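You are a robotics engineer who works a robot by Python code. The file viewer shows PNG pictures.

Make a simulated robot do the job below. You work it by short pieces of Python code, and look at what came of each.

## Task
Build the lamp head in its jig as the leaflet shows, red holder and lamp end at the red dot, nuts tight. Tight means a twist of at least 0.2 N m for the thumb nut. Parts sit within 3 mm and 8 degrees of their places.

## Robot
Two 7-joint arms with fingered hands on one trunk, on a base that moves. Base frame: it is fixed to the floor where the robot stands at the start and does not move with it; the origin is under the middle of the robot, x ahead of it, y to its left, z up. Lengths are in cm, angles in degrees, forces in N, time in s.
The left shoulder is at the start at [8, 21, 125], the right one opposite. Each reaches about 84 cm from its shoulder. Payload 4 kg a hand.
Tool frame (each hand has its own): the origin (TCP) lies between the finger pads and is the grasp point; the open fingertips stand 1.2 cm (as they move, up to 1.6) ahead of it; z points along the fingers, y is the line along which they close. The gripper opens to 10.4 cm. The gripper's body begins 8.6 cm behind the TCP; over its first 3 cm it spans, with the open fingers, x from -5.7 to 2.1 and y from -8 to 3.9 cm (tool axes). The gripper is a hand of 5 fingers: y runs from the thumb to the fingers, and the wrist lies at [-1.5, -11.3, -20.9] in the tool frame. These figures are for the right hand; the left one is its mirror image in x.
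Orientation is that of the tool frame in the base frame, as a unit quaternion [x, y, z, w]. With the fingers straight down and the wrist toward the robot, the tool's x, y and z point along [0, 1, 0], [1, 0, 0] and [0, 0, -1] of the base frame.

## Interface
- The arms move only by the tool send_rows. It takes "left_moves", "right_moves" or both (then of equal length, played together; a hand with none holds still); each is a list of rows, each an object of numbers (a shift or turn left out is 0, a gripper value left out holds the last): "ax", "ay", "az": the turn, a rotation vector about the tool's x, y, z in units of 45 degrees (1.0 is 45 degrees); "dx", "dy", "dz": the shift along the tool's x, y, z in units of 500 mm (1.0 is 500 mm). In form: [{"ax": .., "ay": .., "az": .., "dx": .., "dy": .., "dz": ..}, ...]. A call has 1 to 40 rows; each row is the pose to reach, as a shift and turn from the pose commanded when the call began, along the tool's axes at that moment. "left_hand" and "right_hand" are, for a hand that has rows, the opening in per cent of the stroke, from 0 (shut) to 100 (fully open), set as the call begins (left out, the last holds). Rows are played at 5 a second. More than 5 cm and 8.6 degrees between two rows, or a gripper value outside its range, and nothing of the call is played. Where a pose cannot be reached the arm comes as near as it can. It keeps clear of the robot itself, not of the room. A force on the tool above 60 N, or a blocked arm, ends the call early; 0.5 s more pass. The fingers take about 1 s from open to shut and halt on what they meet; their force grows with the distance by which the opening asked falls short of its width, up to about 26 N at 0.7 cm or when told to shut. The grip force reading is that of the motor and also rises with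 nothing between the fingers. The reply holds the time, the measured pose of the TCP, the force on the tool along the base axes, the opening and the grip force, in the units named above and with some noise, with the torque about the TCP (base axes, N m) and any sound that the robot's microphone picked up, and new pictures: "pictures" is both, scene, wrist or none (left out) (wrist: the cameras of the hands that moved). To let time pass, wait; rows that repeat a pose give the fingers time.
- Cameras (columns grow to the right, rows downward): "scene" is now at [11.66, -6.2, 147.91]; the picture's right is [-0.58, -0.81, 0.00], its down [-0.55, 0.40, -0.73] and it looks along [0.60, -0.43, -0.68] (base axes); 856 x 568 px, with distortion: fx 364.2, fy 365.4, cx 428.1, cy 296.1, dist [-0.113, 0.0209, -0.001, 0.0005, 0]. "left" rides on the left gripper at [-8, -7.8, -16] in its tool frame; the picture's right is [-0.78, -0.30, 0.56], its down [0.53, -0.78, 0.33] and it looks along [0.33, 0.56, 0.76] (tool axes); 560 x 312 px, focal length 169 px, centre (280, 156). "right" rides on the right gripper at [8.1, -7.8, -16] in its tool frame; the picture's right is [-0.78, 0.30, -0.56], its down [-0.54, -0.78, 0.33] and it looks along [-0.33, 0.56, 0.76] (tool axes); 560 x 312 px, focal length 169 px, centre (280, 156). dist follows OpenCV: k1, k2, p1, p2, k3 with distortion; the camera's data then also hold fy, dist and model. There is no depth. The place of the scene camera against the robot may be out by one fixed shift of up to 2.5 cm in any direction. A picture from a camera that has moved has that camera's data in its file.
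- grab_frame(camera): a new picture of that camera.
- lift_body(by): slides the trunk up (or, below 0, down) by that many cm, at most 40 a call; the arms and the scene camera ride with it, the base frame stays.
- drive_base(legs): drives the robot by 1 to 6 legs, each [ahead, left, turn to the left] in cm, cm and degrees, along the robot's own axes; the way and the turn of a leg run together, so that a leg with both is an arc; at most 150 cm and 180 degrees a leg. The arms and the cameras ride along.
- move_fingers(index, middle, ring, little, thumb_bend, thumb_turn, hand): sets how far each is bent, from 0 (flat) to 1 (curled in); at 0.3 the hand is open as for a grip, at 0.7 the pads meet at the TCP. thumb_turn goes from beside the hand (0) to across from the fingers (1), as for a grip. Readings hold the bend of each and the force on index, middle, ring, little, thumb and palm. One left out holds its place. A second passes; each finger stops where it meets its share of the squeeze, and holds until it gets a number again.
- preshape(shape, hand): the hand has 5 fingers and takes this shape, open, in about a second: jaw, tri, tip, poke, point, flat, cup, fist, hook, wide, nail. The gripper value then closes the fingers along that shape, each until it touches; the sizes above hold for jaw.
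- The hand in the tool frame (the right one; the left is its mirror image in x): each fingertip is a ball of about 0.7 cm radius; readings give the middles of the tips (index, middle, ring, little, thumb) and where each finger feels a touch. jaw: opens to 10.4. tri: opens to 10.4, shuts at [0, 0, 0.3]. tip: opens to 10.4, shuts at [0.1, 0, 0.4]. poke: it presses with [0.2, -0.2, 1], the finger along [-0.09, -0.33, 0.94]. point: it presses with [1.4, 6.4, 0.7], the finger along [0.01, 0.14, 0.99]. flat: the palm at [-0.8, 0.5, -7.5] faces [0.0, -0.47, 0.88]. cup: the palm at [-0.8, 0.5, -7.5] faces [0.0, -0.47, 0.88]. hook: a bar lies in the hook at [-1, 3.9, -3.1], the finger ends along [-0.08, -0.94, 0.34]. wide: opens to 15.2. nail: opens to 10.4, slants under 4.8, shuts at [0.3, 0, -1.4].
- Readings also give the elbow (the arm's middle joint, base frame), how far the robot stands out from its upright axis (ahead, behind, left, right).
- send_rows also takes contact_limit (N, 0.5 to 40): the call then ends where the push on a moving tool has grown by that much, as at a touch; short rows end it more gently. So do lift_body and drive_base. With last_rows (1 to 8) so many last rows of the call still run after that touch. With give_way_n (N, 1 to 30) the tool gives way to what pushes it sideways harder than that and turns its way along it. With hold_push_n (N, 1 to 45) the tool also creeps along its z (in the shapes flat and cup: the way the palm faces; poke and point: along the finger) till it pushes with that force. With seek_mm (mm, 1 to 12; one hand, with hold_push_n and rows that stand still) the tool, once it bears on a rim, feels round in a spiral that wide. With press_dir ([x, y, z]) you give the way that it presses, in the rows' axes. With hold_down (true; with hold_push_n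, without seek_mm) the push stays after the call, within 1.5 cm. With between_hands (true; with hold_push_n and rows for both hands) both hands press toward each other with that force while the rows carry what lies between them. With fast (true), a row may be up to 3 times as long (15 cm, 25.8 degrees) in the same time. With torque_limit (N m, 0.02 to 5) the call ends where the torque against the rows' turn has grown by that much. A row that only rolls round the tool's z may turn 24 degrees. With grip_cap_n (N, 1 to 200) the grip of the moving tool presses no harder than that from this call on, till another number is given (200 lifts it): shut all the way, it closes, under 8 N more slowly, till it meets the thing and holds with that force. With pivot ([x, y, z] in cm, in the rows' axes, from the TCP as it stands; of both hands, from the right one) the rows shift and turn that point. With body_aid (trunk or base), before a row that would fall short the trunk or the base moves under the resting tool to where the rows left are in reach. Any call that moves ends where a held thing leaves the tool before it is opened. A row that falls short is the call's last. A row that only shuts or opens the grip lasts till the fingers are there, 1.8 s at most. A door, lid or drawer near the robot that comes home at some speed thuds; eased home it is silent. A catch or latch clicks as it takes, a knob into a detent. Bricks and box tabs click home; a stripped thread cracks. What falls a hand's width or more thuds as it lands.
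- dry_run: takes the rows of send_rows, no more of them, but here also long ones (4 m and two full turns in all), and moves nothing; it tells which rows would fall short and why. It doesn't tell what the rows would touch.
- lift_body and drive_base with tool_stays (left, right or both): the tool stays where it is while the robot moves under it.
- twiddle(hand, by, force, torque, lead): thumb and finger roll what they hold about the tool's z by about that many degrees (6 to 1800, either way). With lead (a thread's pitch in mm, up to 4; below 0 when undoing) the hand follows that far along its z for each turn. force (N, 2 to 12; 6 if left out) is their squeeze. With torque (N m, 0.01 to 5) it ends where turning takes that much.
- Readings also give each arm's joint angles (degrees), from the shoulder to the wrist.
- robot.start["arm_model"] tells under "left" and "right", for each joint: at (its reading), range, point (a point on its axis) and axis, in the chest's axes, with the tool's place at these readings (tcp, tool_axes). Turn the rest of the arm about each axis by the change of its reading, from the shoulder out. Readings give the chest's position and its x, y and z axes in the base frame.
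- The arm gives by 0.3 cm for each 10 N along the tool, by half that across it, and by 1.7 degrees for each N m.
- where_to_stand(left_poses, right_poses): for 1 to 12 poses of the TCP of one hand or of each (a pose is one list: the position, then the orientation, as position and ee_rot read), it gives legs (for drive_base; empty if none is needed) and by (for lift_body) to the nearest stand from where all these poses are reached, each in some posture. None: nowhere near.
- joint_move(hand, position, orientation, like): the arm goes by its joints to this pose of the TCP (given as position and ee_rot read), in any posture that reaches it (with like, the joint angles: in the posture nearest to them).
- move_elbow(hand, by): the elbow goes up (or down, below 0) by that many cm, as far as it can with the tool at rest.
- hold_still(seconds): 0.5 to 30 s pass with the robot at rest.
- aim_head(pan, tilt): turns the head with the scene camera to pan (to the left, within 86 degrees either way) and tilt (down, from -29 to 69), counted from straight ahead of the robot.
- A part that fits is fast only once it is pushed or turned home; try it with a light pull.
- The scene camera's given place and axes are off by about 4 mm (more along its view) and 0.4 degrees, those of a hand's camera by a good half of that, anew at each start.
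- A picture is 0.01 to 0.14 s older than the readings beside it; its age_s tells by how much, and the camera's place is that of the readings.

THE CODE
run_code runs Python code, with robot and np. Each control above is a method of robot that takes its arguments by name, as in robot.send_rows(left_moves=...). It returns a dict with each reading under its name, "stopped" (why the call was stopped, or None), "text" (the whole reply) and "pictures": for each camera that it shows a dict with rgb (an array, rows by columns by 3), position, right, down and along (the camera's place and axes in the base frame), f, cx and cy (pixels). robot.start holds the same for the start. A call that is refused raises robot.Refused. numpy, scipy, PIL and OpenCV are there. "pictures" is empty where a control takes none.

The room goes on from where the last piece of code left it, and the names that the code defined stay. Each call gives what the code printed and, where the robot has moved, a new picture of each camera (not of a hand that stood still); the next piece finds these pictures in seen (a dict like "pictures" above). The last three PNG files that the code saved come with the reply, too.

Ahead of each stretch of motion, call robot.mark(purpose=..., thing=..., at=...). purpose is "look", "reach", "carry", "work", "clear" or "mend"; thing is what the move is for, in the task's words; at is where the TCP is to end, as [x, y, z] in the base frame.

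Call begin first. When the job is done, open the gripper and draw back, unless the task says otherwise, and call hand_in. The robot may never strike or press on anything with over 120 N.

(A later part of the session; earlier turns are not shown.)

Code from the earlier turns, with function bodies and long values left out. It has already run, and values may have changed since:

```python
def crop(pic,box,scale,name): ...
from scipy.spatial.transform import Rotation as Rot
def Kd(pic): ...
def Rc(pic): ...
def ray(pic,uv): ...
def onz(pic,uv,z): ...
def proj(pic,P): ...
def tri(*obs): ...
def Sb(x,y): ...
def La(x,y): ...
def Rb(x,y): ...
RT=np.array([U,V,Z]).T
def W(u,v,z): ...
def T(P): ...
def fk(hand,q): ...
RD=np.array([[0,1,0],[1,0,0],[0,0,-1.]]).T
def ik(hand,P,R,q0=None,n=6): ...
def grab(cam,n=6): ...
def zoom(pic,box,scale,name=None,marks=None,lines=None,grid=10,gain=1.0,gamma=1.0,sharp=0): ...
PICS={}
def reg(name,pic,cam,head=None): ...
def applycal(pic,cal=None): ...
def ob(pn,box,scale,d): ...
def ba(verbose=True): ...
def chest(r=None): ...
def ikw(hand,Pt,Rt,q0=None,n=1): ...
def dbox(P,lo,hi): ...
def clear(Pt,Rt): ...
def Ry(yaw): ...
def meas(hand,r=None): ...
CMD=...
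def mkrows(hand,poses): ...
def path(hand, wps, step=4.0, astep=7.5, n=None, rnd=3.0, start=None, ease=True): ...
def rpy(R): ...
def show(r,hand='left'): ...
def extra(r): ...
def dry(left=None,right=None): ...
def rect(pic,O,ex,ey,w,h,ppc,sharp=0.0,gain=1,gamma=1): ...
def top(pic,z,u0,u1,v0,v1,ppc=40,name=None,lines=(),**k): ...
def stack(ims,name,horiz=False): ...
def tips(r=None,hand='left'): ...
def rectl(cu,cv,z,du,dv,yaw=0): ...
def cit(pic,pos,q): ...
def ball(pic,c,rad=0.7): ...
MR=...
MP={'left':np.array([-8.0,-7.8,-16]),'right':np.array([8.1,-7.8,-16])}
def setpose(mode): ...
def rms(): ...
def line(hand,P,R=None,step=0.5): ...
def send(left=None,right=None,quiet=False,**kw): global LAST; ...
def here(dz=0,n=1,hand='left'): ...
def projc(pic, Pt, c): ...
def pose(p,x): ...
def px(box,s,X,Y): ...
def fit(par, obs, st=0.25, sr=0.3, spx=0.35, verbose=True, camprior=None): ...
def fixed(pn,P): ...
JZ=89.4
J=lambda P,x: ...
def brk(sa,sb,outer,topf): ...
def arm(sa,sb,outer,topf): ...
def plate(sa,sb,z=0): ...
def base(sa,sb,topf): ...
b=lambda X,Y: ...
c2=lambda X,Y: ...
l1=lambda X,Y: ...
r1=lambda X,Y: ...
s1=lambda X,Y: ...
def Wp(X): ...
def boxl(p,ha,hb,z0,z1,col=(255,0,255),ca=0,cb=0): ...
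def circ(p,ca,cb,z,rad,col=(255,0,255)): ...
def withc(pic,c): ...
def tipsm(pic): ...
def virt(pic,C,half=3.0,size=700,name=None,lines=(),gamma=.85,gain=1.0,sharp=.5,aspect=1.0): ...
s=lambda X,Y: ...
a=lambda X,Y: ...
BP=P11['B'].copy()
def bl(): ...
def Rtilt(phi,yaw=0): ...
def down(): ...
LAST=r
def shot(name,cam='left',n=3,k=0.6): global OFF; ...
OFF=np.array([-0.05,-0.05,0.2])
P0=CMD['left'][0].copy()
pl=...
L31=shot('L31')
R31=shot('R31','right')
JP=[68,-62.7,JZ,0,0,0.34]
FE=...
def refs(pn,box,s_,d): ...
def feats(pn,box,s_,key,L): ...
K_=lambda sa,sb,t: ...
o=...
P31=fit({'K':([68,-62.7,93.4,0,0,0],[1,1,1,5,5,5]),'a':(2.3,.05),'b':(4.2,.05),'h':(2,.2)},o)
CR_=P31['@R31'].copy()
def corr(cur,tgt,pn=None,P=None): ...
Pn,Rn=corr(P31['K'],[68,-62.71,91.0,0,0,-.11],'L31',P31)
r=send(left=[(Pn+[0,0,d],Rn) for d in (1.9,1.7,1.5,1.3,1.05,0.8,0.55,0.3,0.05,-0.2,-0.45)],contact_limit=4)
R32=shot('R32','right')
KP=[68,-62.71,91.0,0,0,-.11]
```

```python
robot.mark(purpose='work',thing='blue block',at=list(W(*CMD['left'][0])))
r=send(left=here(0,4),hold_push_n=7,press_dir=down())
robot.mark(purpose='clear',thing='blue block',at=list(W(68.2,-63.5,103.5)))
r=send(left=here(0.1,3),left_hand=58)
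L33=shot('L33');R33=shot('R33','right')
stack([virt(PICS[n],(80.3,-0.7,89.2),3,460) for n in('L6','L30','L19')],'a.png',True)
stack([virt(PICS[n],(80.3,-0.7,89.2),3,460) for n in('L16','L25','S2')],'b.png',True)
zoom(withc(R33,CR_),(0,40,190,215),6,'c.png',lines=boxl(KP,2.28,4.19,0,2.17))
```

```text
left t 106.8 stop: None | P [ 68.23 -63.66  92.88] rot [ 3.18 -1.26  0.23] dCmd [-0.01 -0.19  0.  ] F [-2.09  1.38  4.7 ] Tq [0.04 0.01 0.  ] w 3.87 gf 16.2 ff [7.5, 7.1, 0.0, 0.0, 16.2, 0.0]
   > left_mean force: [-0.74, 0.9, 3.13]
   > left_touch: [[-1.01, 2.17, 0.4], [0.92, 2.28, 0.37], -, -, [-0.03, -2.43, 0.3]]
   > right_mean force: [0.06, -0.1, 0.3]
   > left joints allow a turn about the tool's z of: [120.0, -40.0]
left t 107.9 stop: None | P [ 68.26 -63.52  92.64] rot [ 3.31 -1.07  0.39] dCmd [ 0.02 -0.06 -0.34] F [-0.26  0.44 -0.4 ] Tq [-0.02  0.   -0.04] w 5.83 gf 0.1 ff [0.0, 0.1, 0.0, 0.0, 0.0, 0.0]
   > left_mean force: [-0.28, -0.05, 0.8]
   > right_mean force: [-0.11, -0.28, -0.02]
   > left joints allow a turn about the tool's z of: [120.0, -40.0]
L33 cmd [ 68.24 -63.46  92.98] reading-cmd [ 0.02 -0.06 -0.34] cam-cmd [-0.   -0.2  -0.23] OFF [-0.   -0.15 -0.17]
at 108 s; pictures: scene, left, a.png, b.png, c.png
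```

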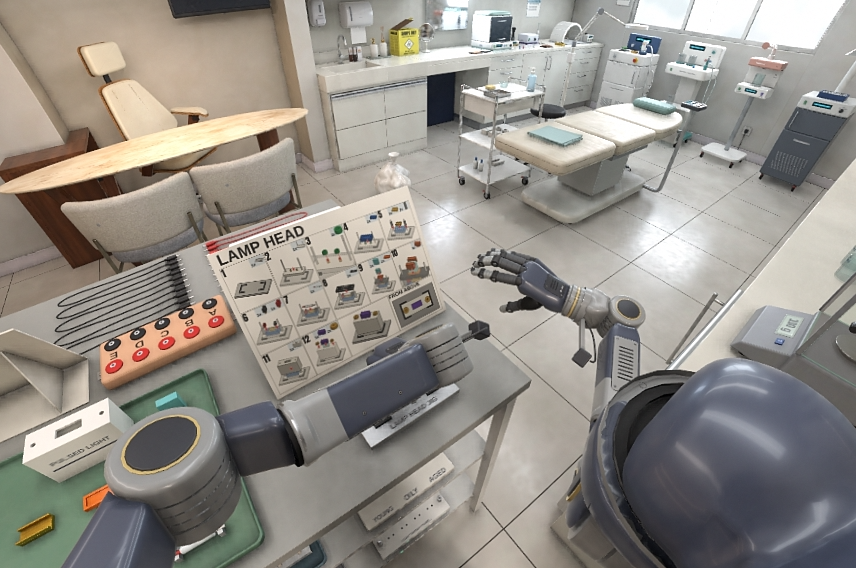

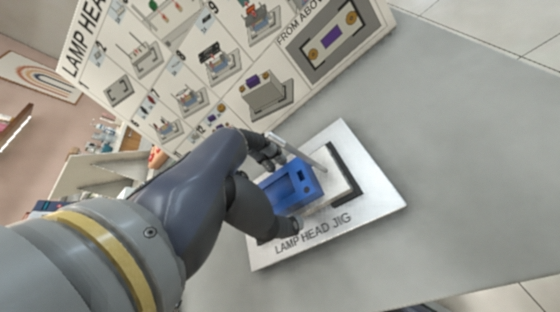

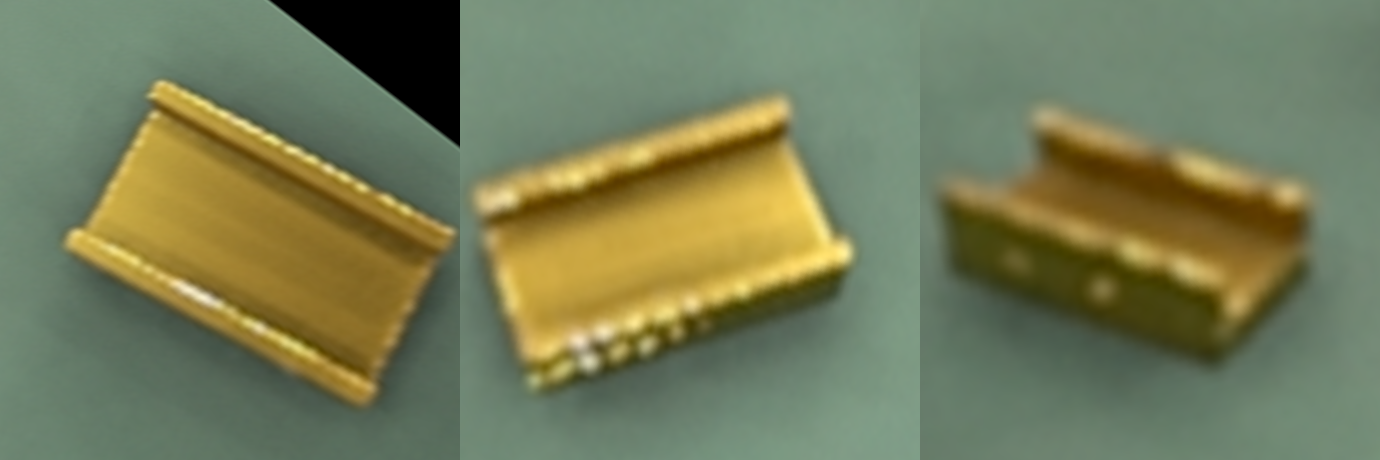

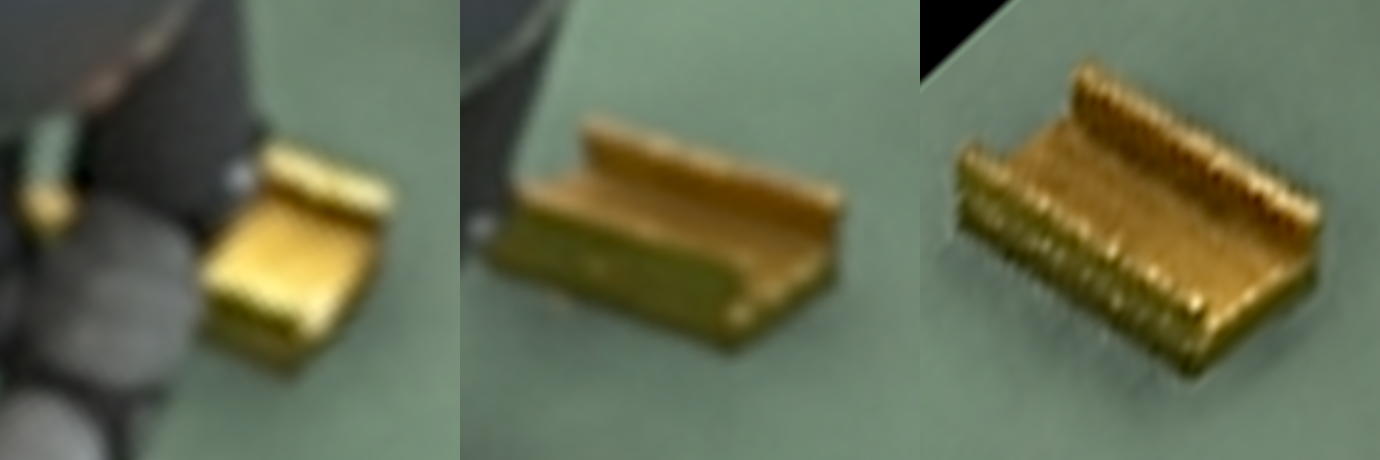

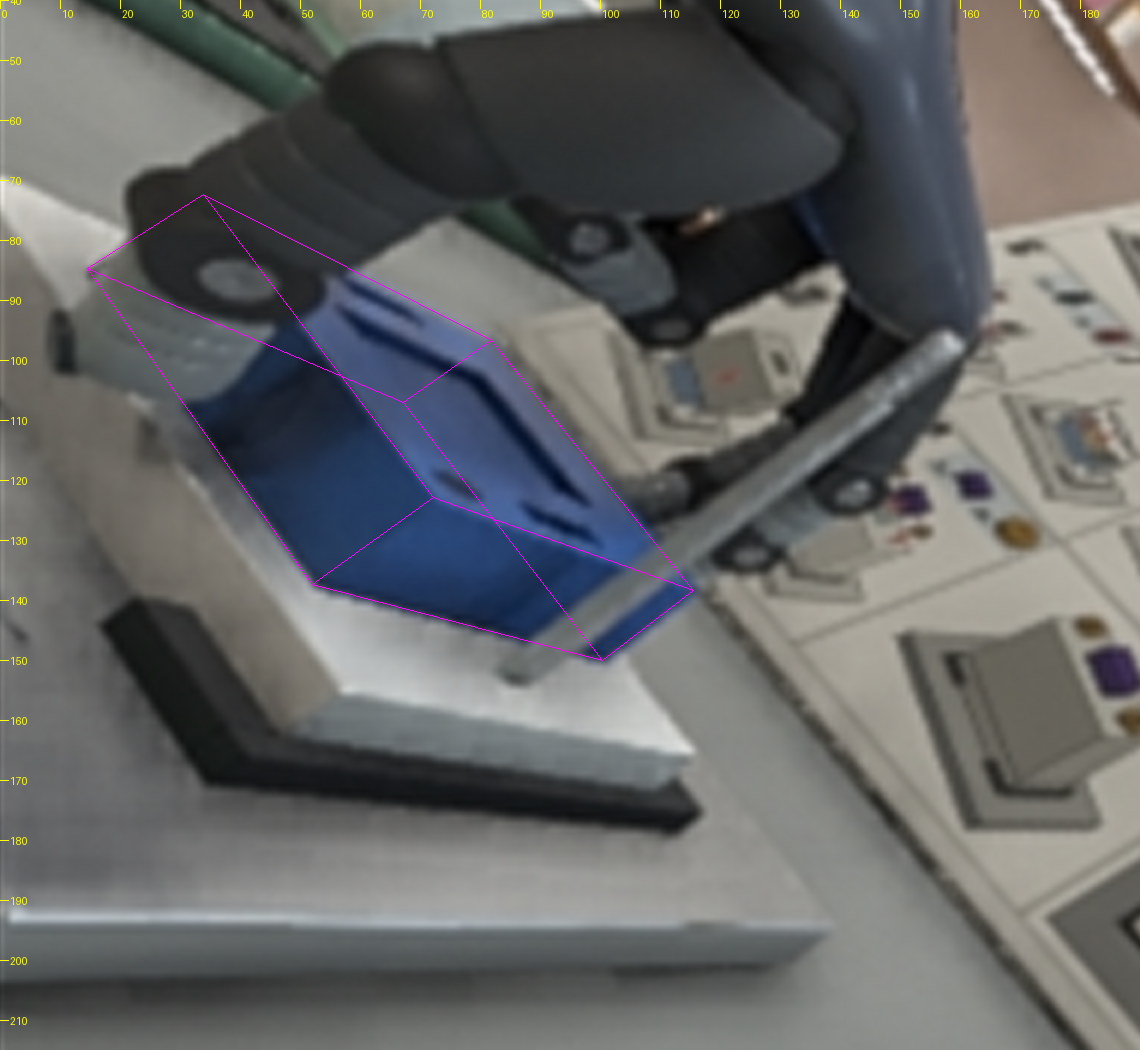

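```python
im=[top(PICS[n],89.6,78,82.7,-3.6,2.2,100) for n in('L6','L4')];stack(im,'a.png',True)
rp=[80.3,-0.8,88.49,0,0,0]
stack([virt(PICS[n],(80.3,-0.7,89.2),3,460,lines=boxl(rp,1.2,2.1,0,1.1)) for n in('L30','L25','S2')],'b.png',True)
stack([top(PICS[n],92.9,69.5,74,8,16.5,80) for n in('L29','L30')],'c.png',True)
```

```text
at 108 s; pictures: a.png, b.png, c.png
```

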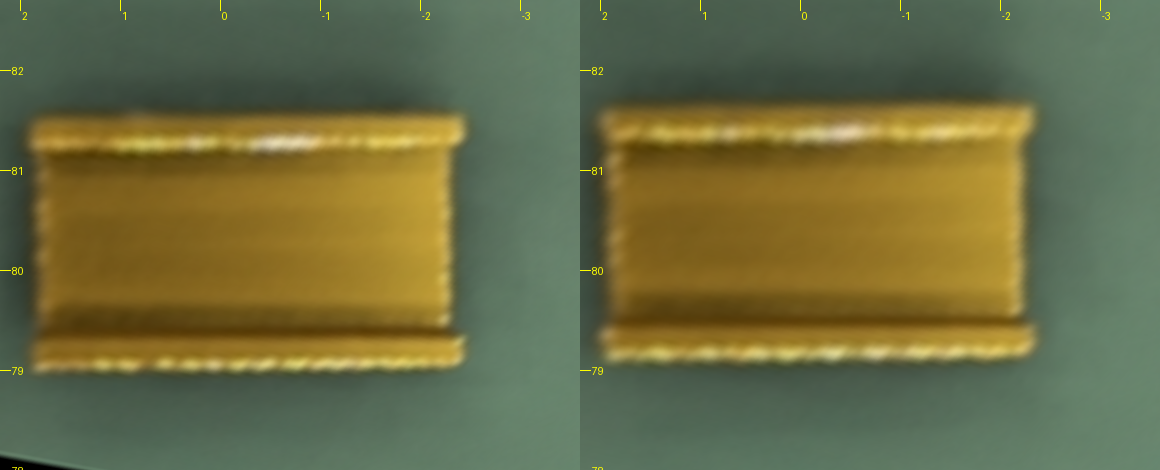

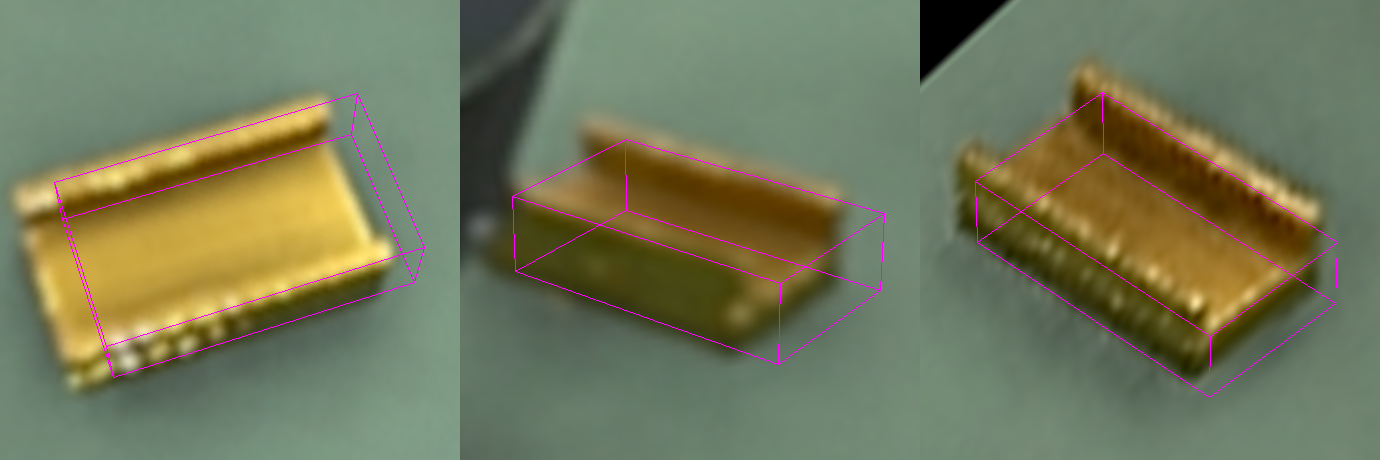

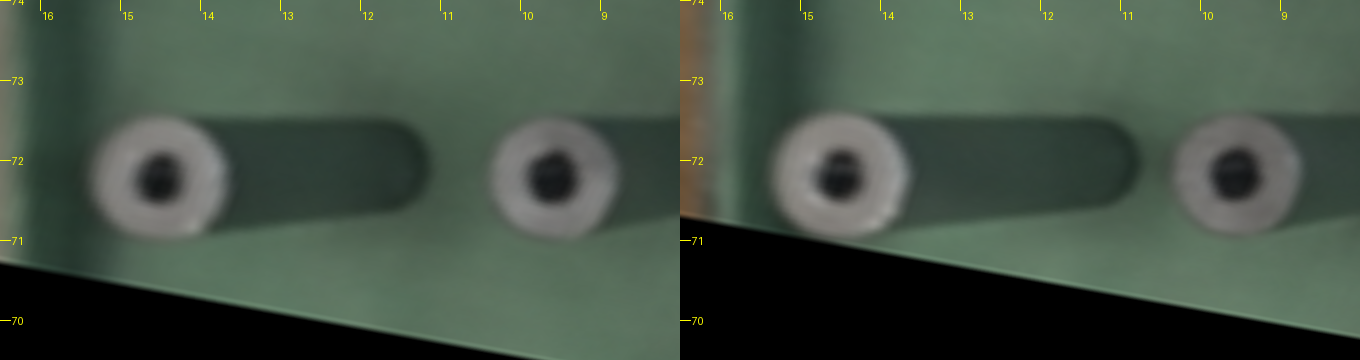

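```python
OFF=np.array([0,-0.12,-0.27])
robot.mark(purpose='reach',thing='reflector',at=list(W(80.3,-0.65,89.8)))
P0=CMD['left'][0].copy()
pl=path('left',[((P0[0],-63.35,96),Ry(0)),((P0[0],-63.35,104.5),None),((70,-44,104.5),None),((79.5,-3,101),None),((80.33,-0.6,97),None),((80.33,-0.6,91.8),None)],rnd=2)
r=send(left=pl[:9]+pl[9:]);assert not r['stopped']
L34=shot('L34');R34=shot('R34','right');S34=shot('S34','scene')
top(L34,89.6,77,83.5,-4,3,100,'a.png',lines=[[T(q) for q in rectl(80.3,-0.28,0,2.4,4.2)]])
zoom(withc(R34,CR_),(0,40,190,215),6,'c.png',lines=boxl(KP,2.28,4.19,0,2.17))
```

```text
left t 113.3 stop: None | P [80.33 -0.63 91.8 ] rot [ 0.03 -0.16 -0.25] dCmd [ 0.   -0.03  0.  ] F [-0.32 -0.01 -0.6 ] Tq [ 0.02 -0.02  0.01] w 5.98 gf 0.1 ff [0.0, 0.1, 0.0, 0.0, 0.1, 0.0]
   > left joints allow a turn about the tool's z of: [80.0, -140.0]
L34 cmd [80.33 -0.6  91.8 ] reading-cmd [ 0.   -0.03  0.  ] cam-cmd [-0.06 -0.17 -0.07] OFF [-0.02 -0.11 -0.13]
at 113 s; pictures: scene, left, a.png, c.png
```

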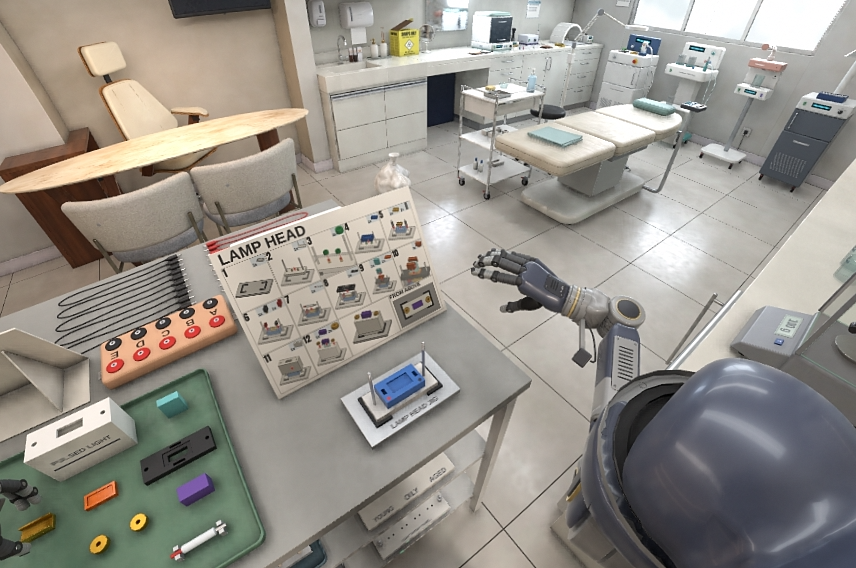

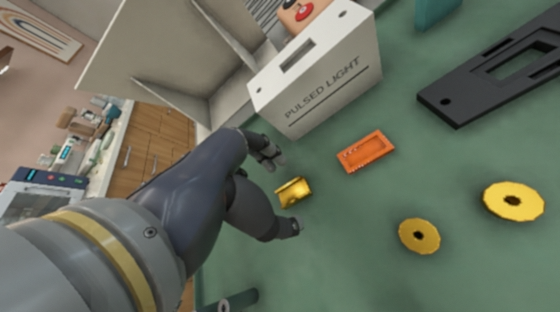

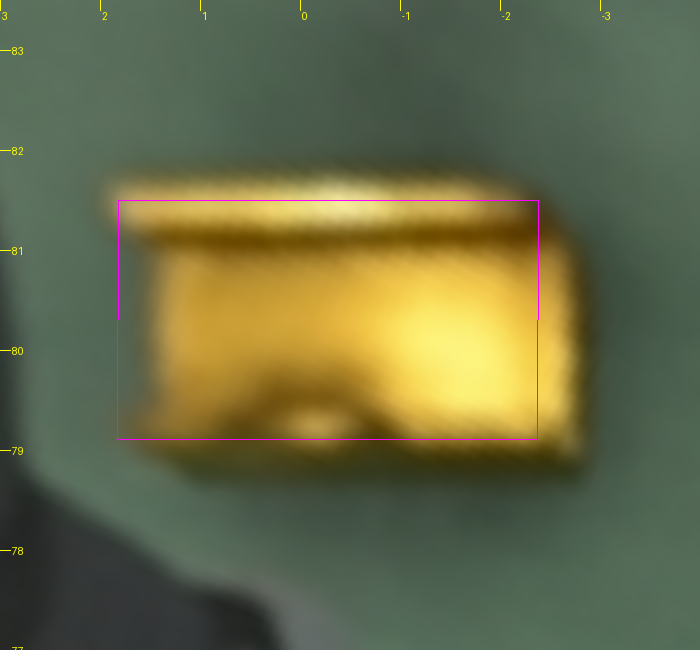

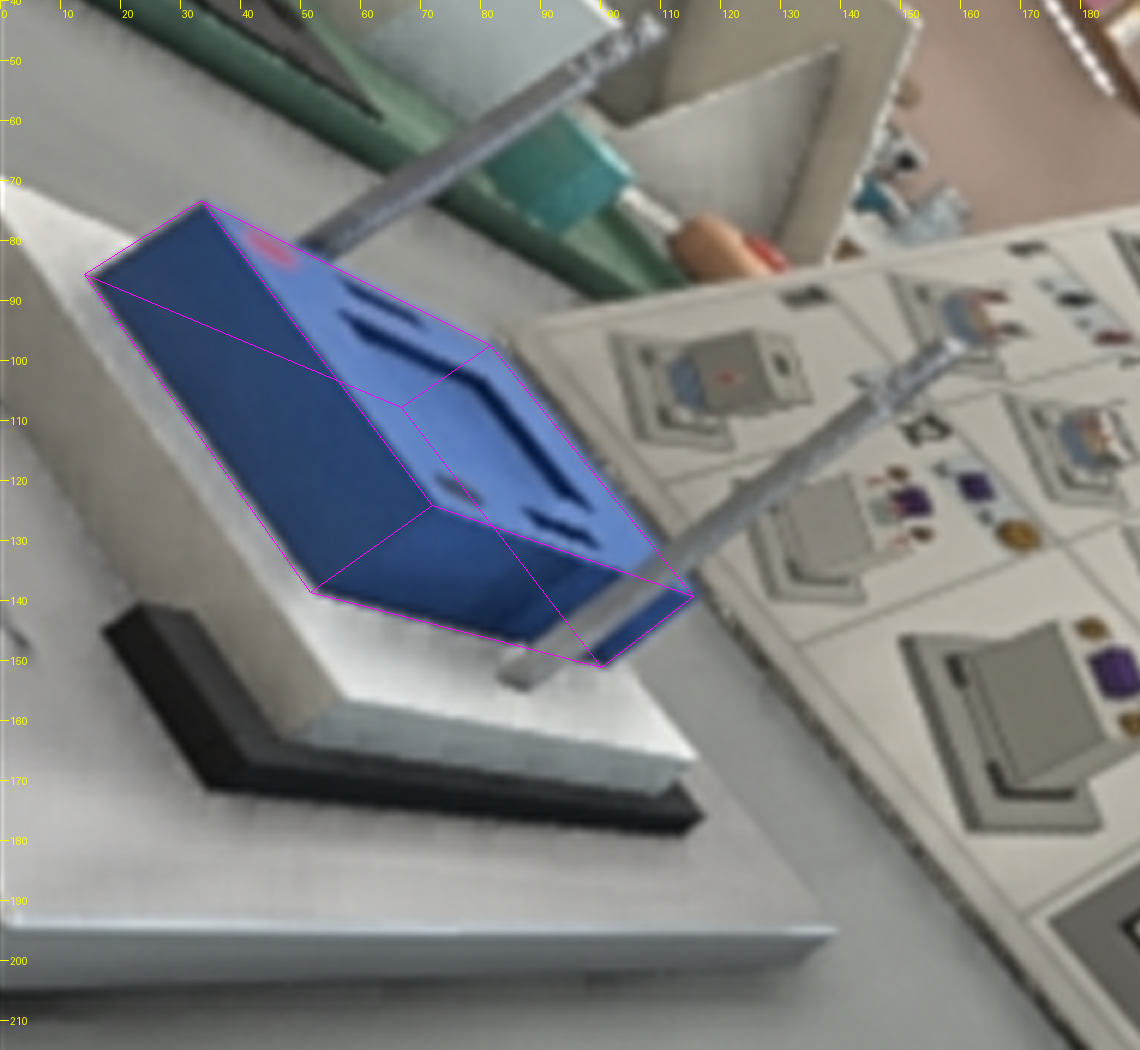

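```python
r=send(left=path('left',[((80.42,-0.55,89.85),None)],step=.7),left_hand=38)
r=send(left=here(0,3),left_hand=0,grip_cap_n=9);print(r['left_fingertips'])
L35=shot('L35')
robot.mark(purpose='carry',thing='reflector',at=list(W(68.1,-63.1,94.2)))
P0=CMD['left'][0].copy()
pl=[(P0+[0,0,d],Ry(0)) for d in(0.6,1.8)]
pl+=path('left',[((78.5,-2,97),None),((69,-44,104),None),((68.2,-63.05,104),None),((68.2,-63.05,95.5),None)],rnd=2,start=pl[-1])
r=send(left=pl)
L36=shot('L36');R36=shot('R36','right')
zoom(L36,(240,120,370,235),9,'a.png');zoom(R36,(0,55,180,190),7,'b.png')
```

```text
left t 114.7 stop: None | P [80.34 -0.6  89.6 ] rot [ 0.03 -0.16 -0.25] dCmd [-0.08 -0.05 -0.25] F [0.22 0.29 0.3 ] Tq [-0.02 -0.01 -0.02] w 4.03 gf 0.1 ff [0.0, 0.1, 0.0, 0.0, 0.0, 0.0]
   > left joints allow a turn about the tool's z of: [80.0, -140.0]
left t 116.6 stop: None | P [80.34 -0.6  89.61] rot [ 0.03 -0.16 -0.25] dCmd [-0.08 -0.05 -0.24] F [0.44 0.26 0.3 ] Tq [-0.02  0.   -0.01] w 2.05 gf 8.7 ff [4.2, 4.2, 0.0, 0.1, 8.4, 0.1]
   > left_mean force: [0.06, -0.05, 0.12]
   > left_touch: [[-0.79, 1.16, 0.4], [0.95, 1.07, 0.41], -, -, [-0.02, -1.36, 0.29]]
   > right_mean force: [-0.05, 0.14, 0.2]
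   > left joints allow a turn about the tool's z of: [80.0, -140.0]
[[-0.79, 1.61, 0.43], [0.83, 1.58, 0.39], [2.57, -0.62, -6.2], [3.54, -0.69, -6.74], [0.03, -1.88, 0.34]]
L35 cmd [80.42 -0.55 89.85] reading-cmd [-0.08 -0.05 -0.24] cam-cmd [-0.03 -0.02 -0.2 ] OFF [-0.04 -0.06 -0.18]
left t 118.9 stop: stopped in row 10 (left hand): the held thing left the tool; the commanded pose is now the measured one | P [ 74.94 -17.49  99.51] rot [ 0.03 -0.16 -0.25] dCmd [-0.05  0.   -0.07] F [ 0.13 -0.38  0.1 ] Tq [-0.01  0.04  0.  ] w 0.06 gf 0.0 ff [0.0, 0.0, 0.0, 0.0, 0.0, 0.0]
   > left joints allow a turn about the tool's z of: [190.0, -140.0]
   > stopped in row 10 (left hand): the held thing left the tool; the commanded pose is now the measured one
L36 cmd [ 75.   -17.49  99.58] reading-cmd [-0.05  0.   -0.07] cam-cmd [-0.17 -0.09 -0.01] OFF [-0.08 -0.05 -0.1 ]
at 119 s; pictures: scene, left, a.png, b.png
```

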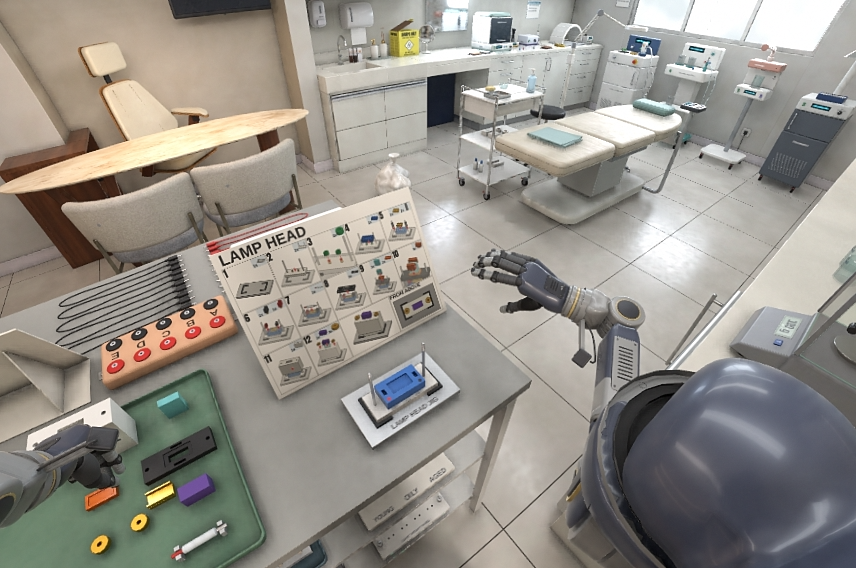

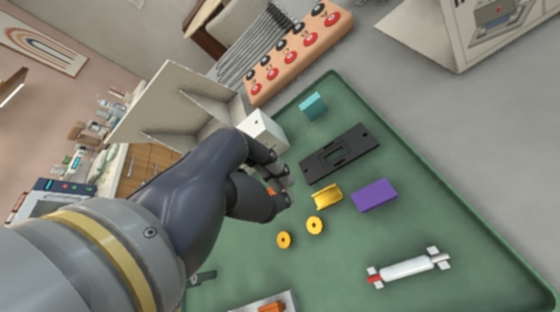

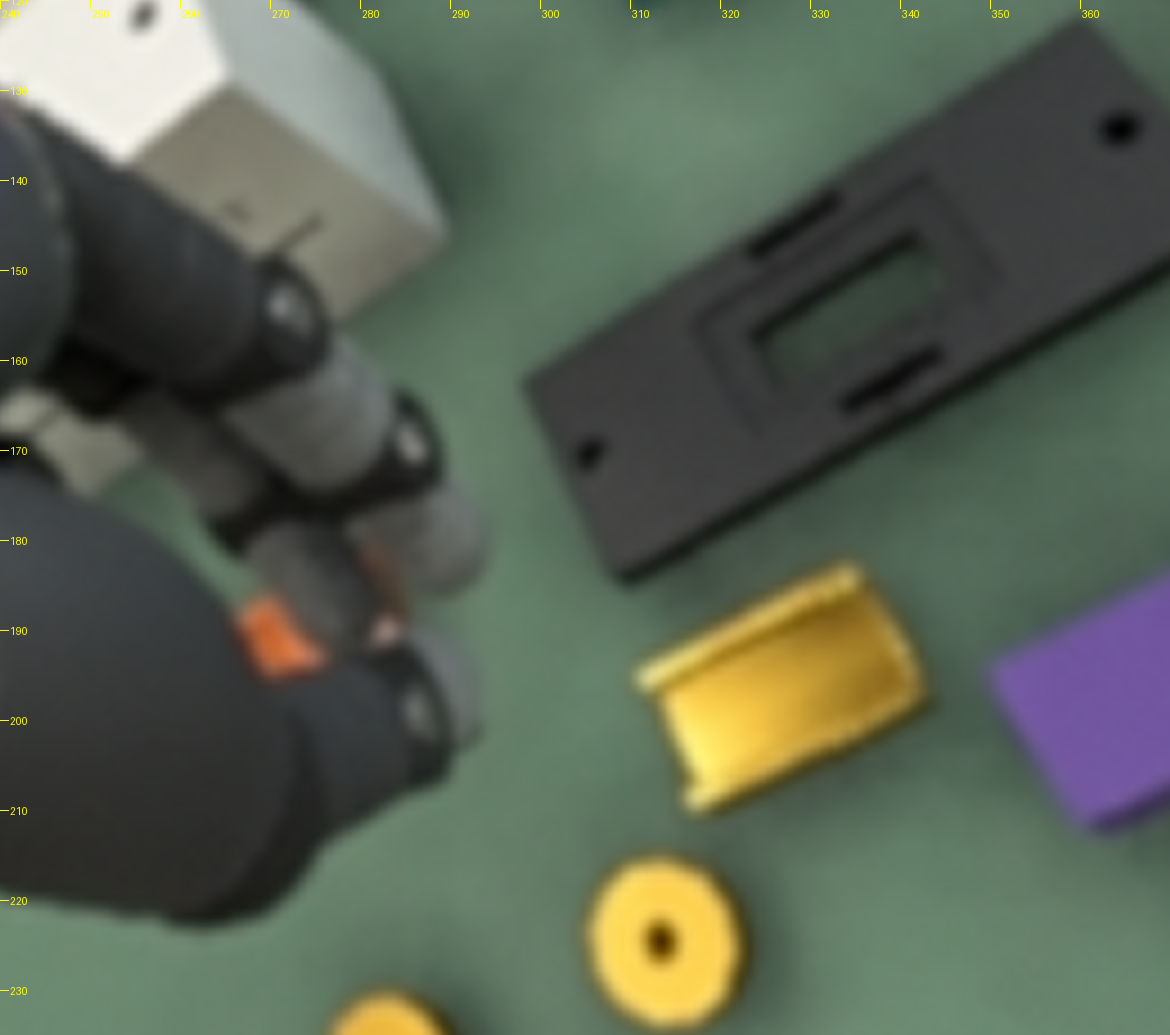

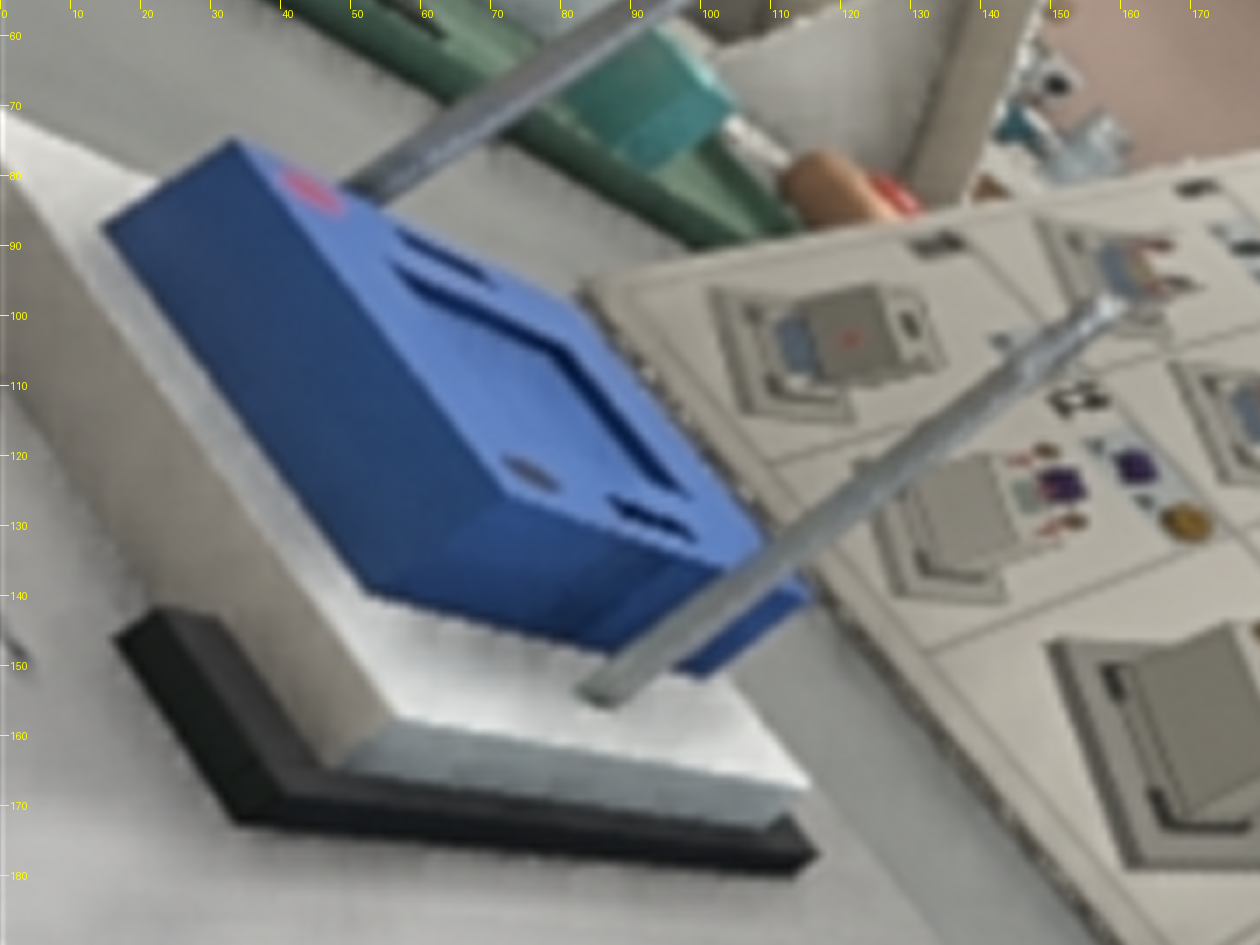

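```python
CMD['left']=meas('left');OFF=np.array([-0.08,-0.05,-0.05])
print(LAST['text'][-400:])
S36=shot('S36','scene')
rp=[80.38,-0.25,88.49,0,0,0]
stack([virt(L35,(80.3,-0.4,89.3),3,700,lines=[ball(L35,W(*t)) for t in tipsm(L35)[[0,1,4]]]+boxl(rp,1.2,2.1,0,1.1,(0,255,255)),gamma=.7),virt(S36,(75.5,-19,89.2),5,700)],'a.png',True)
top(L36,89.6,68,86,-31,-7,55,'b.png')
```

```text
90.0, -140.0]
trunk travel left (down, up): [-63.5, 20.5]
robot x, y, heading: [7.88, -45.44, -20.5]
stands out: [57.1, 27.0, 54.3, 62.7]
chest position: [7.88, -45.01, 126.05]
chest axes: [[0.9378, -0.3472, -0.0016], [0.3472, 0.9378, -0.001], [0.0019, 0.0004, 1.0]]
head pan, tilt: [-35.6, 42.7]
stopped in row 10 (left hand): the held thing left the tool; the commanded pose is now the measured one
at 119 s; pictures: a.png, b.png
```

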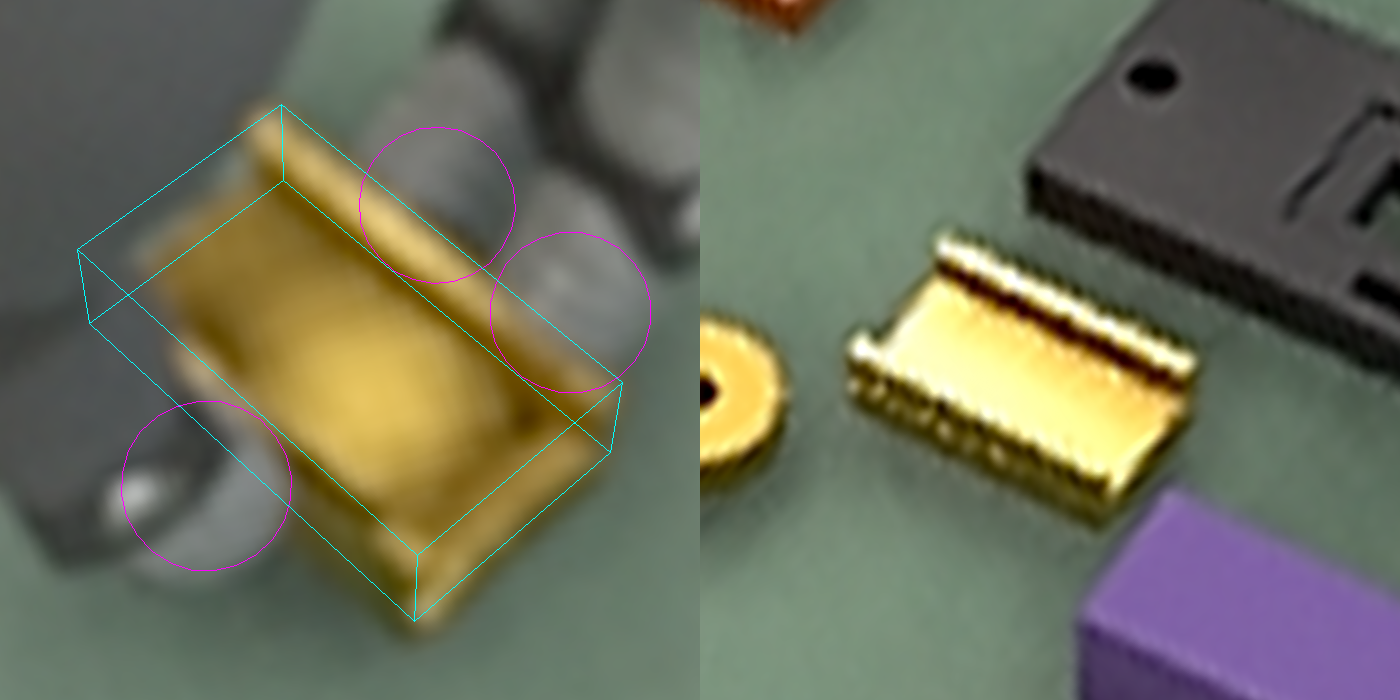

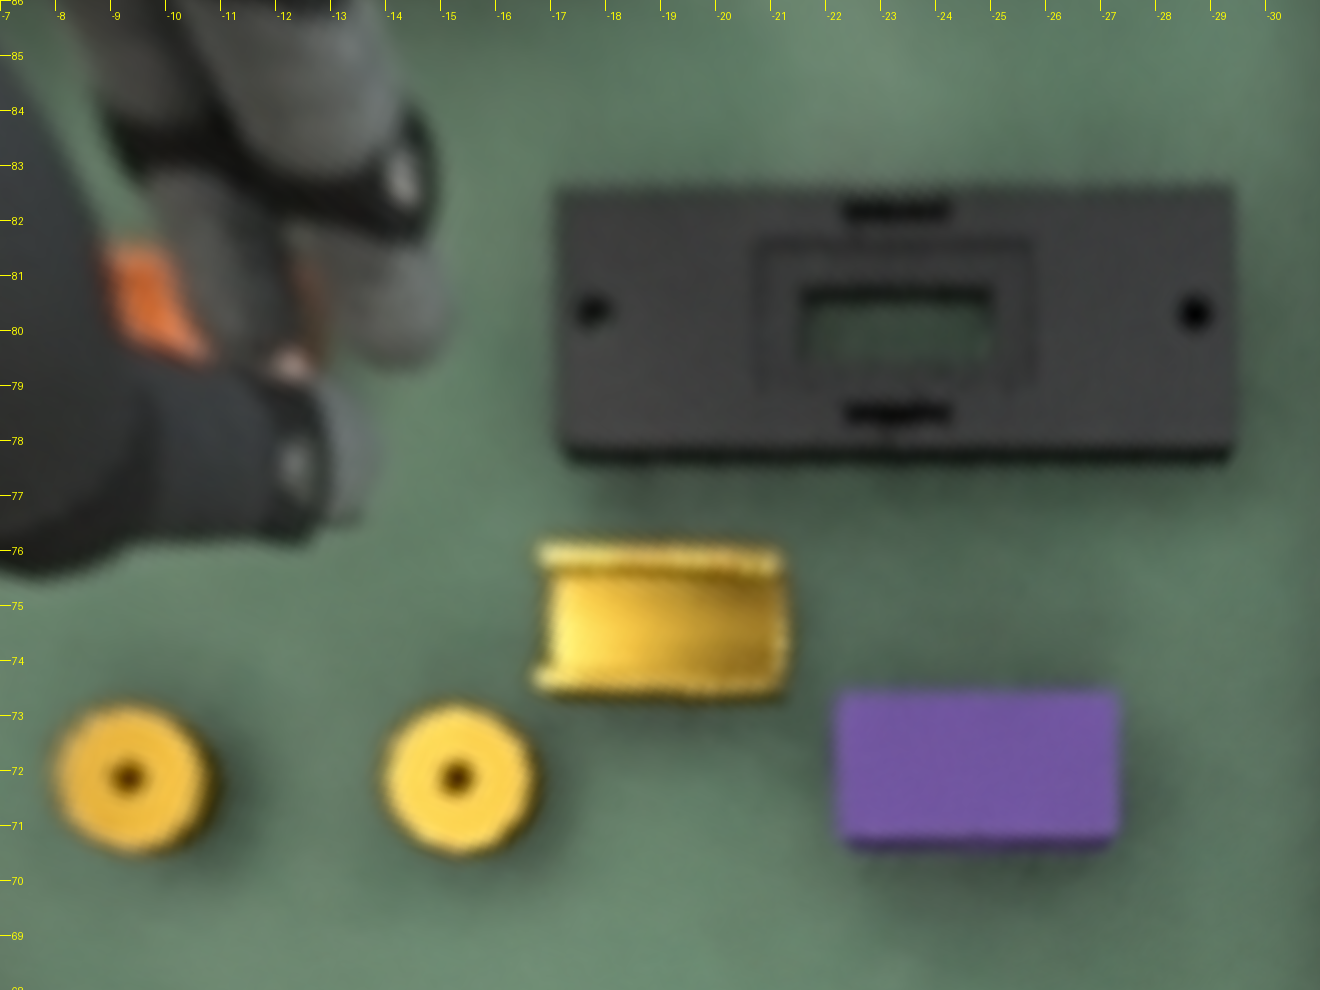

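```python
def Rgen(phi=0,pitch=0,yaw=0): return Rot.from_euler('xyz',[phi,pitch,yaw],degrees=True).as_matrix()@RD
robot.mark(purpose='mend',thing='reflector',at=list(W(74.65,-19.3,89.65)))
Rr=Rgen(0,-1.5,-2)
r=send(left=path('left',[((74.7,-19.25,93),Rr),((74.7,-19.25,91.2),None)],step=2),left_hand=32);print(r['left_fingertips'])
L37=shot('L37');print(tipsm(L37)[[0,1,4]])
top(L37,89.55,71,79,-23,-15,100,'a.png',lines=[[T(q) for q in rectl(74.72,-18.95,0,2.4,4.2,-2)]],gamma=.8)
```

```text
left t 120.6 stop: None | P [ 74.58 -19.26  91.12] rot [-0.   -1.4  -1.49] dCmd [-0.12 -0.01 -0.08] F [-0.21 -0.61 -0.4 ] Tq [-0.02  0.02 -0.02] w 3.23 gf 0.0 ff [0.0, 0.0, 0.0, 0.0, 0.0, 0.0]
   > left joints allow a turn about the tool's z of: [30.0, -140.0]
[[-0.87, 2.28, 0.41], [0.9, 2.43, 0.34], [2.51, -0.72, -5.52], [3.65, -0.79, -6.16], [-0.01, -2.5, 0.31]]
L37 cmd [ 74.7  -19.25  91.2 ] reading-cmd [-0.12 -0.01 -0.08] cam-cmd [-0.16 -0.11 -0.07] OFF [-0.12 -0.06 -0.07]
[[ 76.85 -20.23  90.78]
 [ 77.04 -18.47  90.85]
 [ 72.09 -19.25  90.76]]
at 121 s; pictures: scene, left, a.png
```

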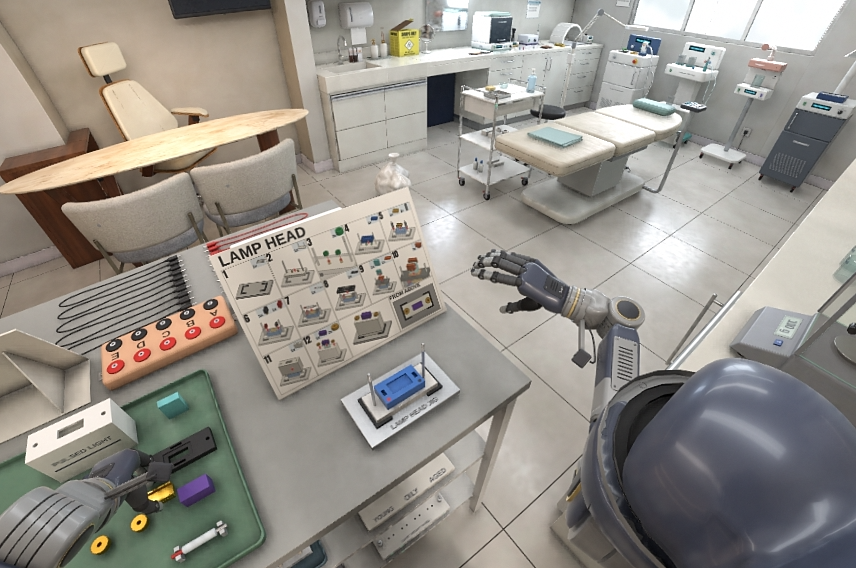

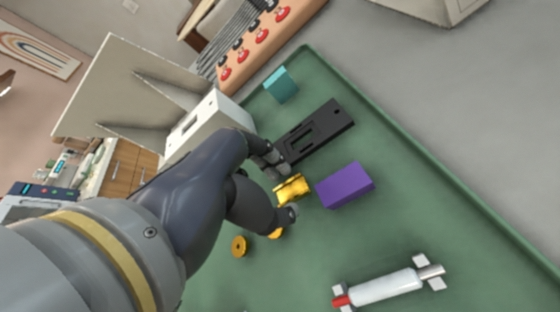

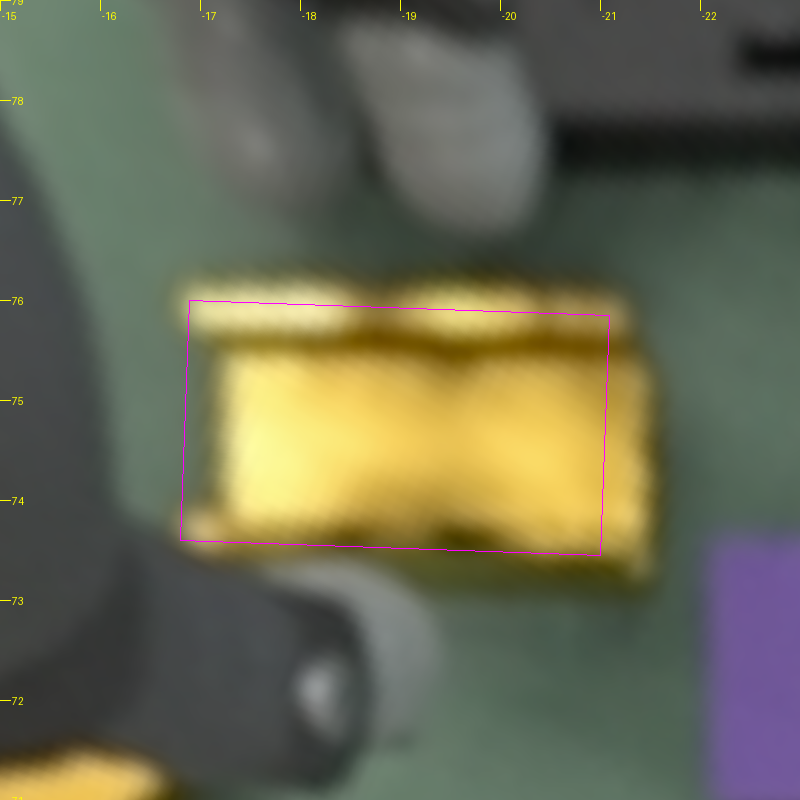

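```python
Rr=Rgen(0,-1.3,-1.3)
r=send(left=[(np.array([74.84,-19.25,z]),Rr) for z in(90.7,90.3,90.0,89.8,89.6,89.4,89.2,89.0)],contact_limit=2.2)
r=send(left=here(0,5),left_hand=0,grip_cap_n=6,hold_push_n=2,press_dir=down());print(r['left_fingertips'])
L38=shot('L38')
robot.mark(purpose='carry',thing='reflector',at=list(W(68.1,-63.1,94.0)))
P0=CMD['left'][0].copy()
r=send(left=[(P0+[0,0,d],Rr) for d in(0.5,1.2,2.0,2.8)]);print(r['left_fingertips'])
L39=shot('L39')
stack([zoom(pc,(255,155,320,225),10,gamma=.8) for pc in(L38,L39)],'a.png',True)
stack([zoom(pc,(255,155,320,225),10,gamma=.8) for pc in(L35,)],'b.png',True)
```

```text
left t 122.4 stop: stopped in row 7 (left hand): the force on the tool changed by as much as was asked; the commanded pose now lies on the row's line, as far along as the tool got | P [ 74.84 -19.27  89.65] rot [-0.   -1.4  -0.92] dCmd [-0.   -0.02 -0.  ] F [-0.77  0.36  1.2 ] Tq [-0.01  0.02  0.  ] w 3.32 gf 0.1 ff [0.0, 0.1, 0.0, 0.0, 0.1, 0.0]
   > left joints allow a turn about the tool's z of: [30.0, -140.0]
   > stopped in row 7 (left hand): the force on the tool changed by as much as was asked; the commanded pose now lies on the row's line, as far along as the tool got
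left t 124.2 stop: None | P [ 74.91 -19.21  89.73] rot [-0.16 -1.43 -0.92] dCmd [0.07 0.04 0.  ] F [-0.15 -0.48  0.9 ] Tq [ 0.    0.02 -0.01] w 2.13 gf 6.1 ff [3.3, 2.0, 0.0, 0.1, 6.0, 0.1]
   > left_mean force: [-0.25, -0.01, 1.5]
   > left_touch: [[-0.75, 1.15, 0.43], [0.79, 1.05, 0.36], -, -, [-0.11, -1.44, 0.39]]
   > right_mean force: [0.04, 0.06, 0.0]
   > left joints allow a turn about the tool's z of: [30.0, -140.0]
[[-0.9, 1.59, 0.36], [0.82, 1.66, 0.39], [2.51, -0.67, -6.35], [3.58, -0.71, -6.75], [0.05, -2.04, 0.27]]
L38 cmd [ 74.84 -19.25  89.73] reading-cmd [0.07 0.04 0.  ] cam-cmd [-0.   -0.16 -0.1 ] OFF [-0.03 -0.06 -0.06]
left t 125.9 stop: None | P [ 75.   -19.23  92.38] rot [-0.   -1.4  -0.92] dCmd [ 0.16  0.02 -0.15] F [ 0.01 -0.63  0.2 ] Tq [-0.02 -0.01  0.03] w 2.13 gf 6.1 ff [3.1, 2.0, 0.0, 0.1, 5.2, 0.1]
   > left_touch: [[-0.91, 1.11, 0.38], [0.81, 1.11, 0.25], -, -, [0.07, -1.38, 0.31]]
   > left joints allow a turn about the tool's z of: [190.0, -140.0]
[[-0.9, 1.59, 0.36], [0.82, 1.66, 0.39], [2.51, -0.55, -6.52], [3.67, -0.49, -7.13], [0.05, -2.04, 0.27]]
L39 cmd [ 74.84 -19.25  92.53] reading-cmd [ 0.16  0.02 -0.15] cam-cmd [ 0.1  -0.11 -0.12] OFF [ 0.07 -0.05 -0.1 ]
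at 126 s; pictures: scene, left, a.png, b.png
```

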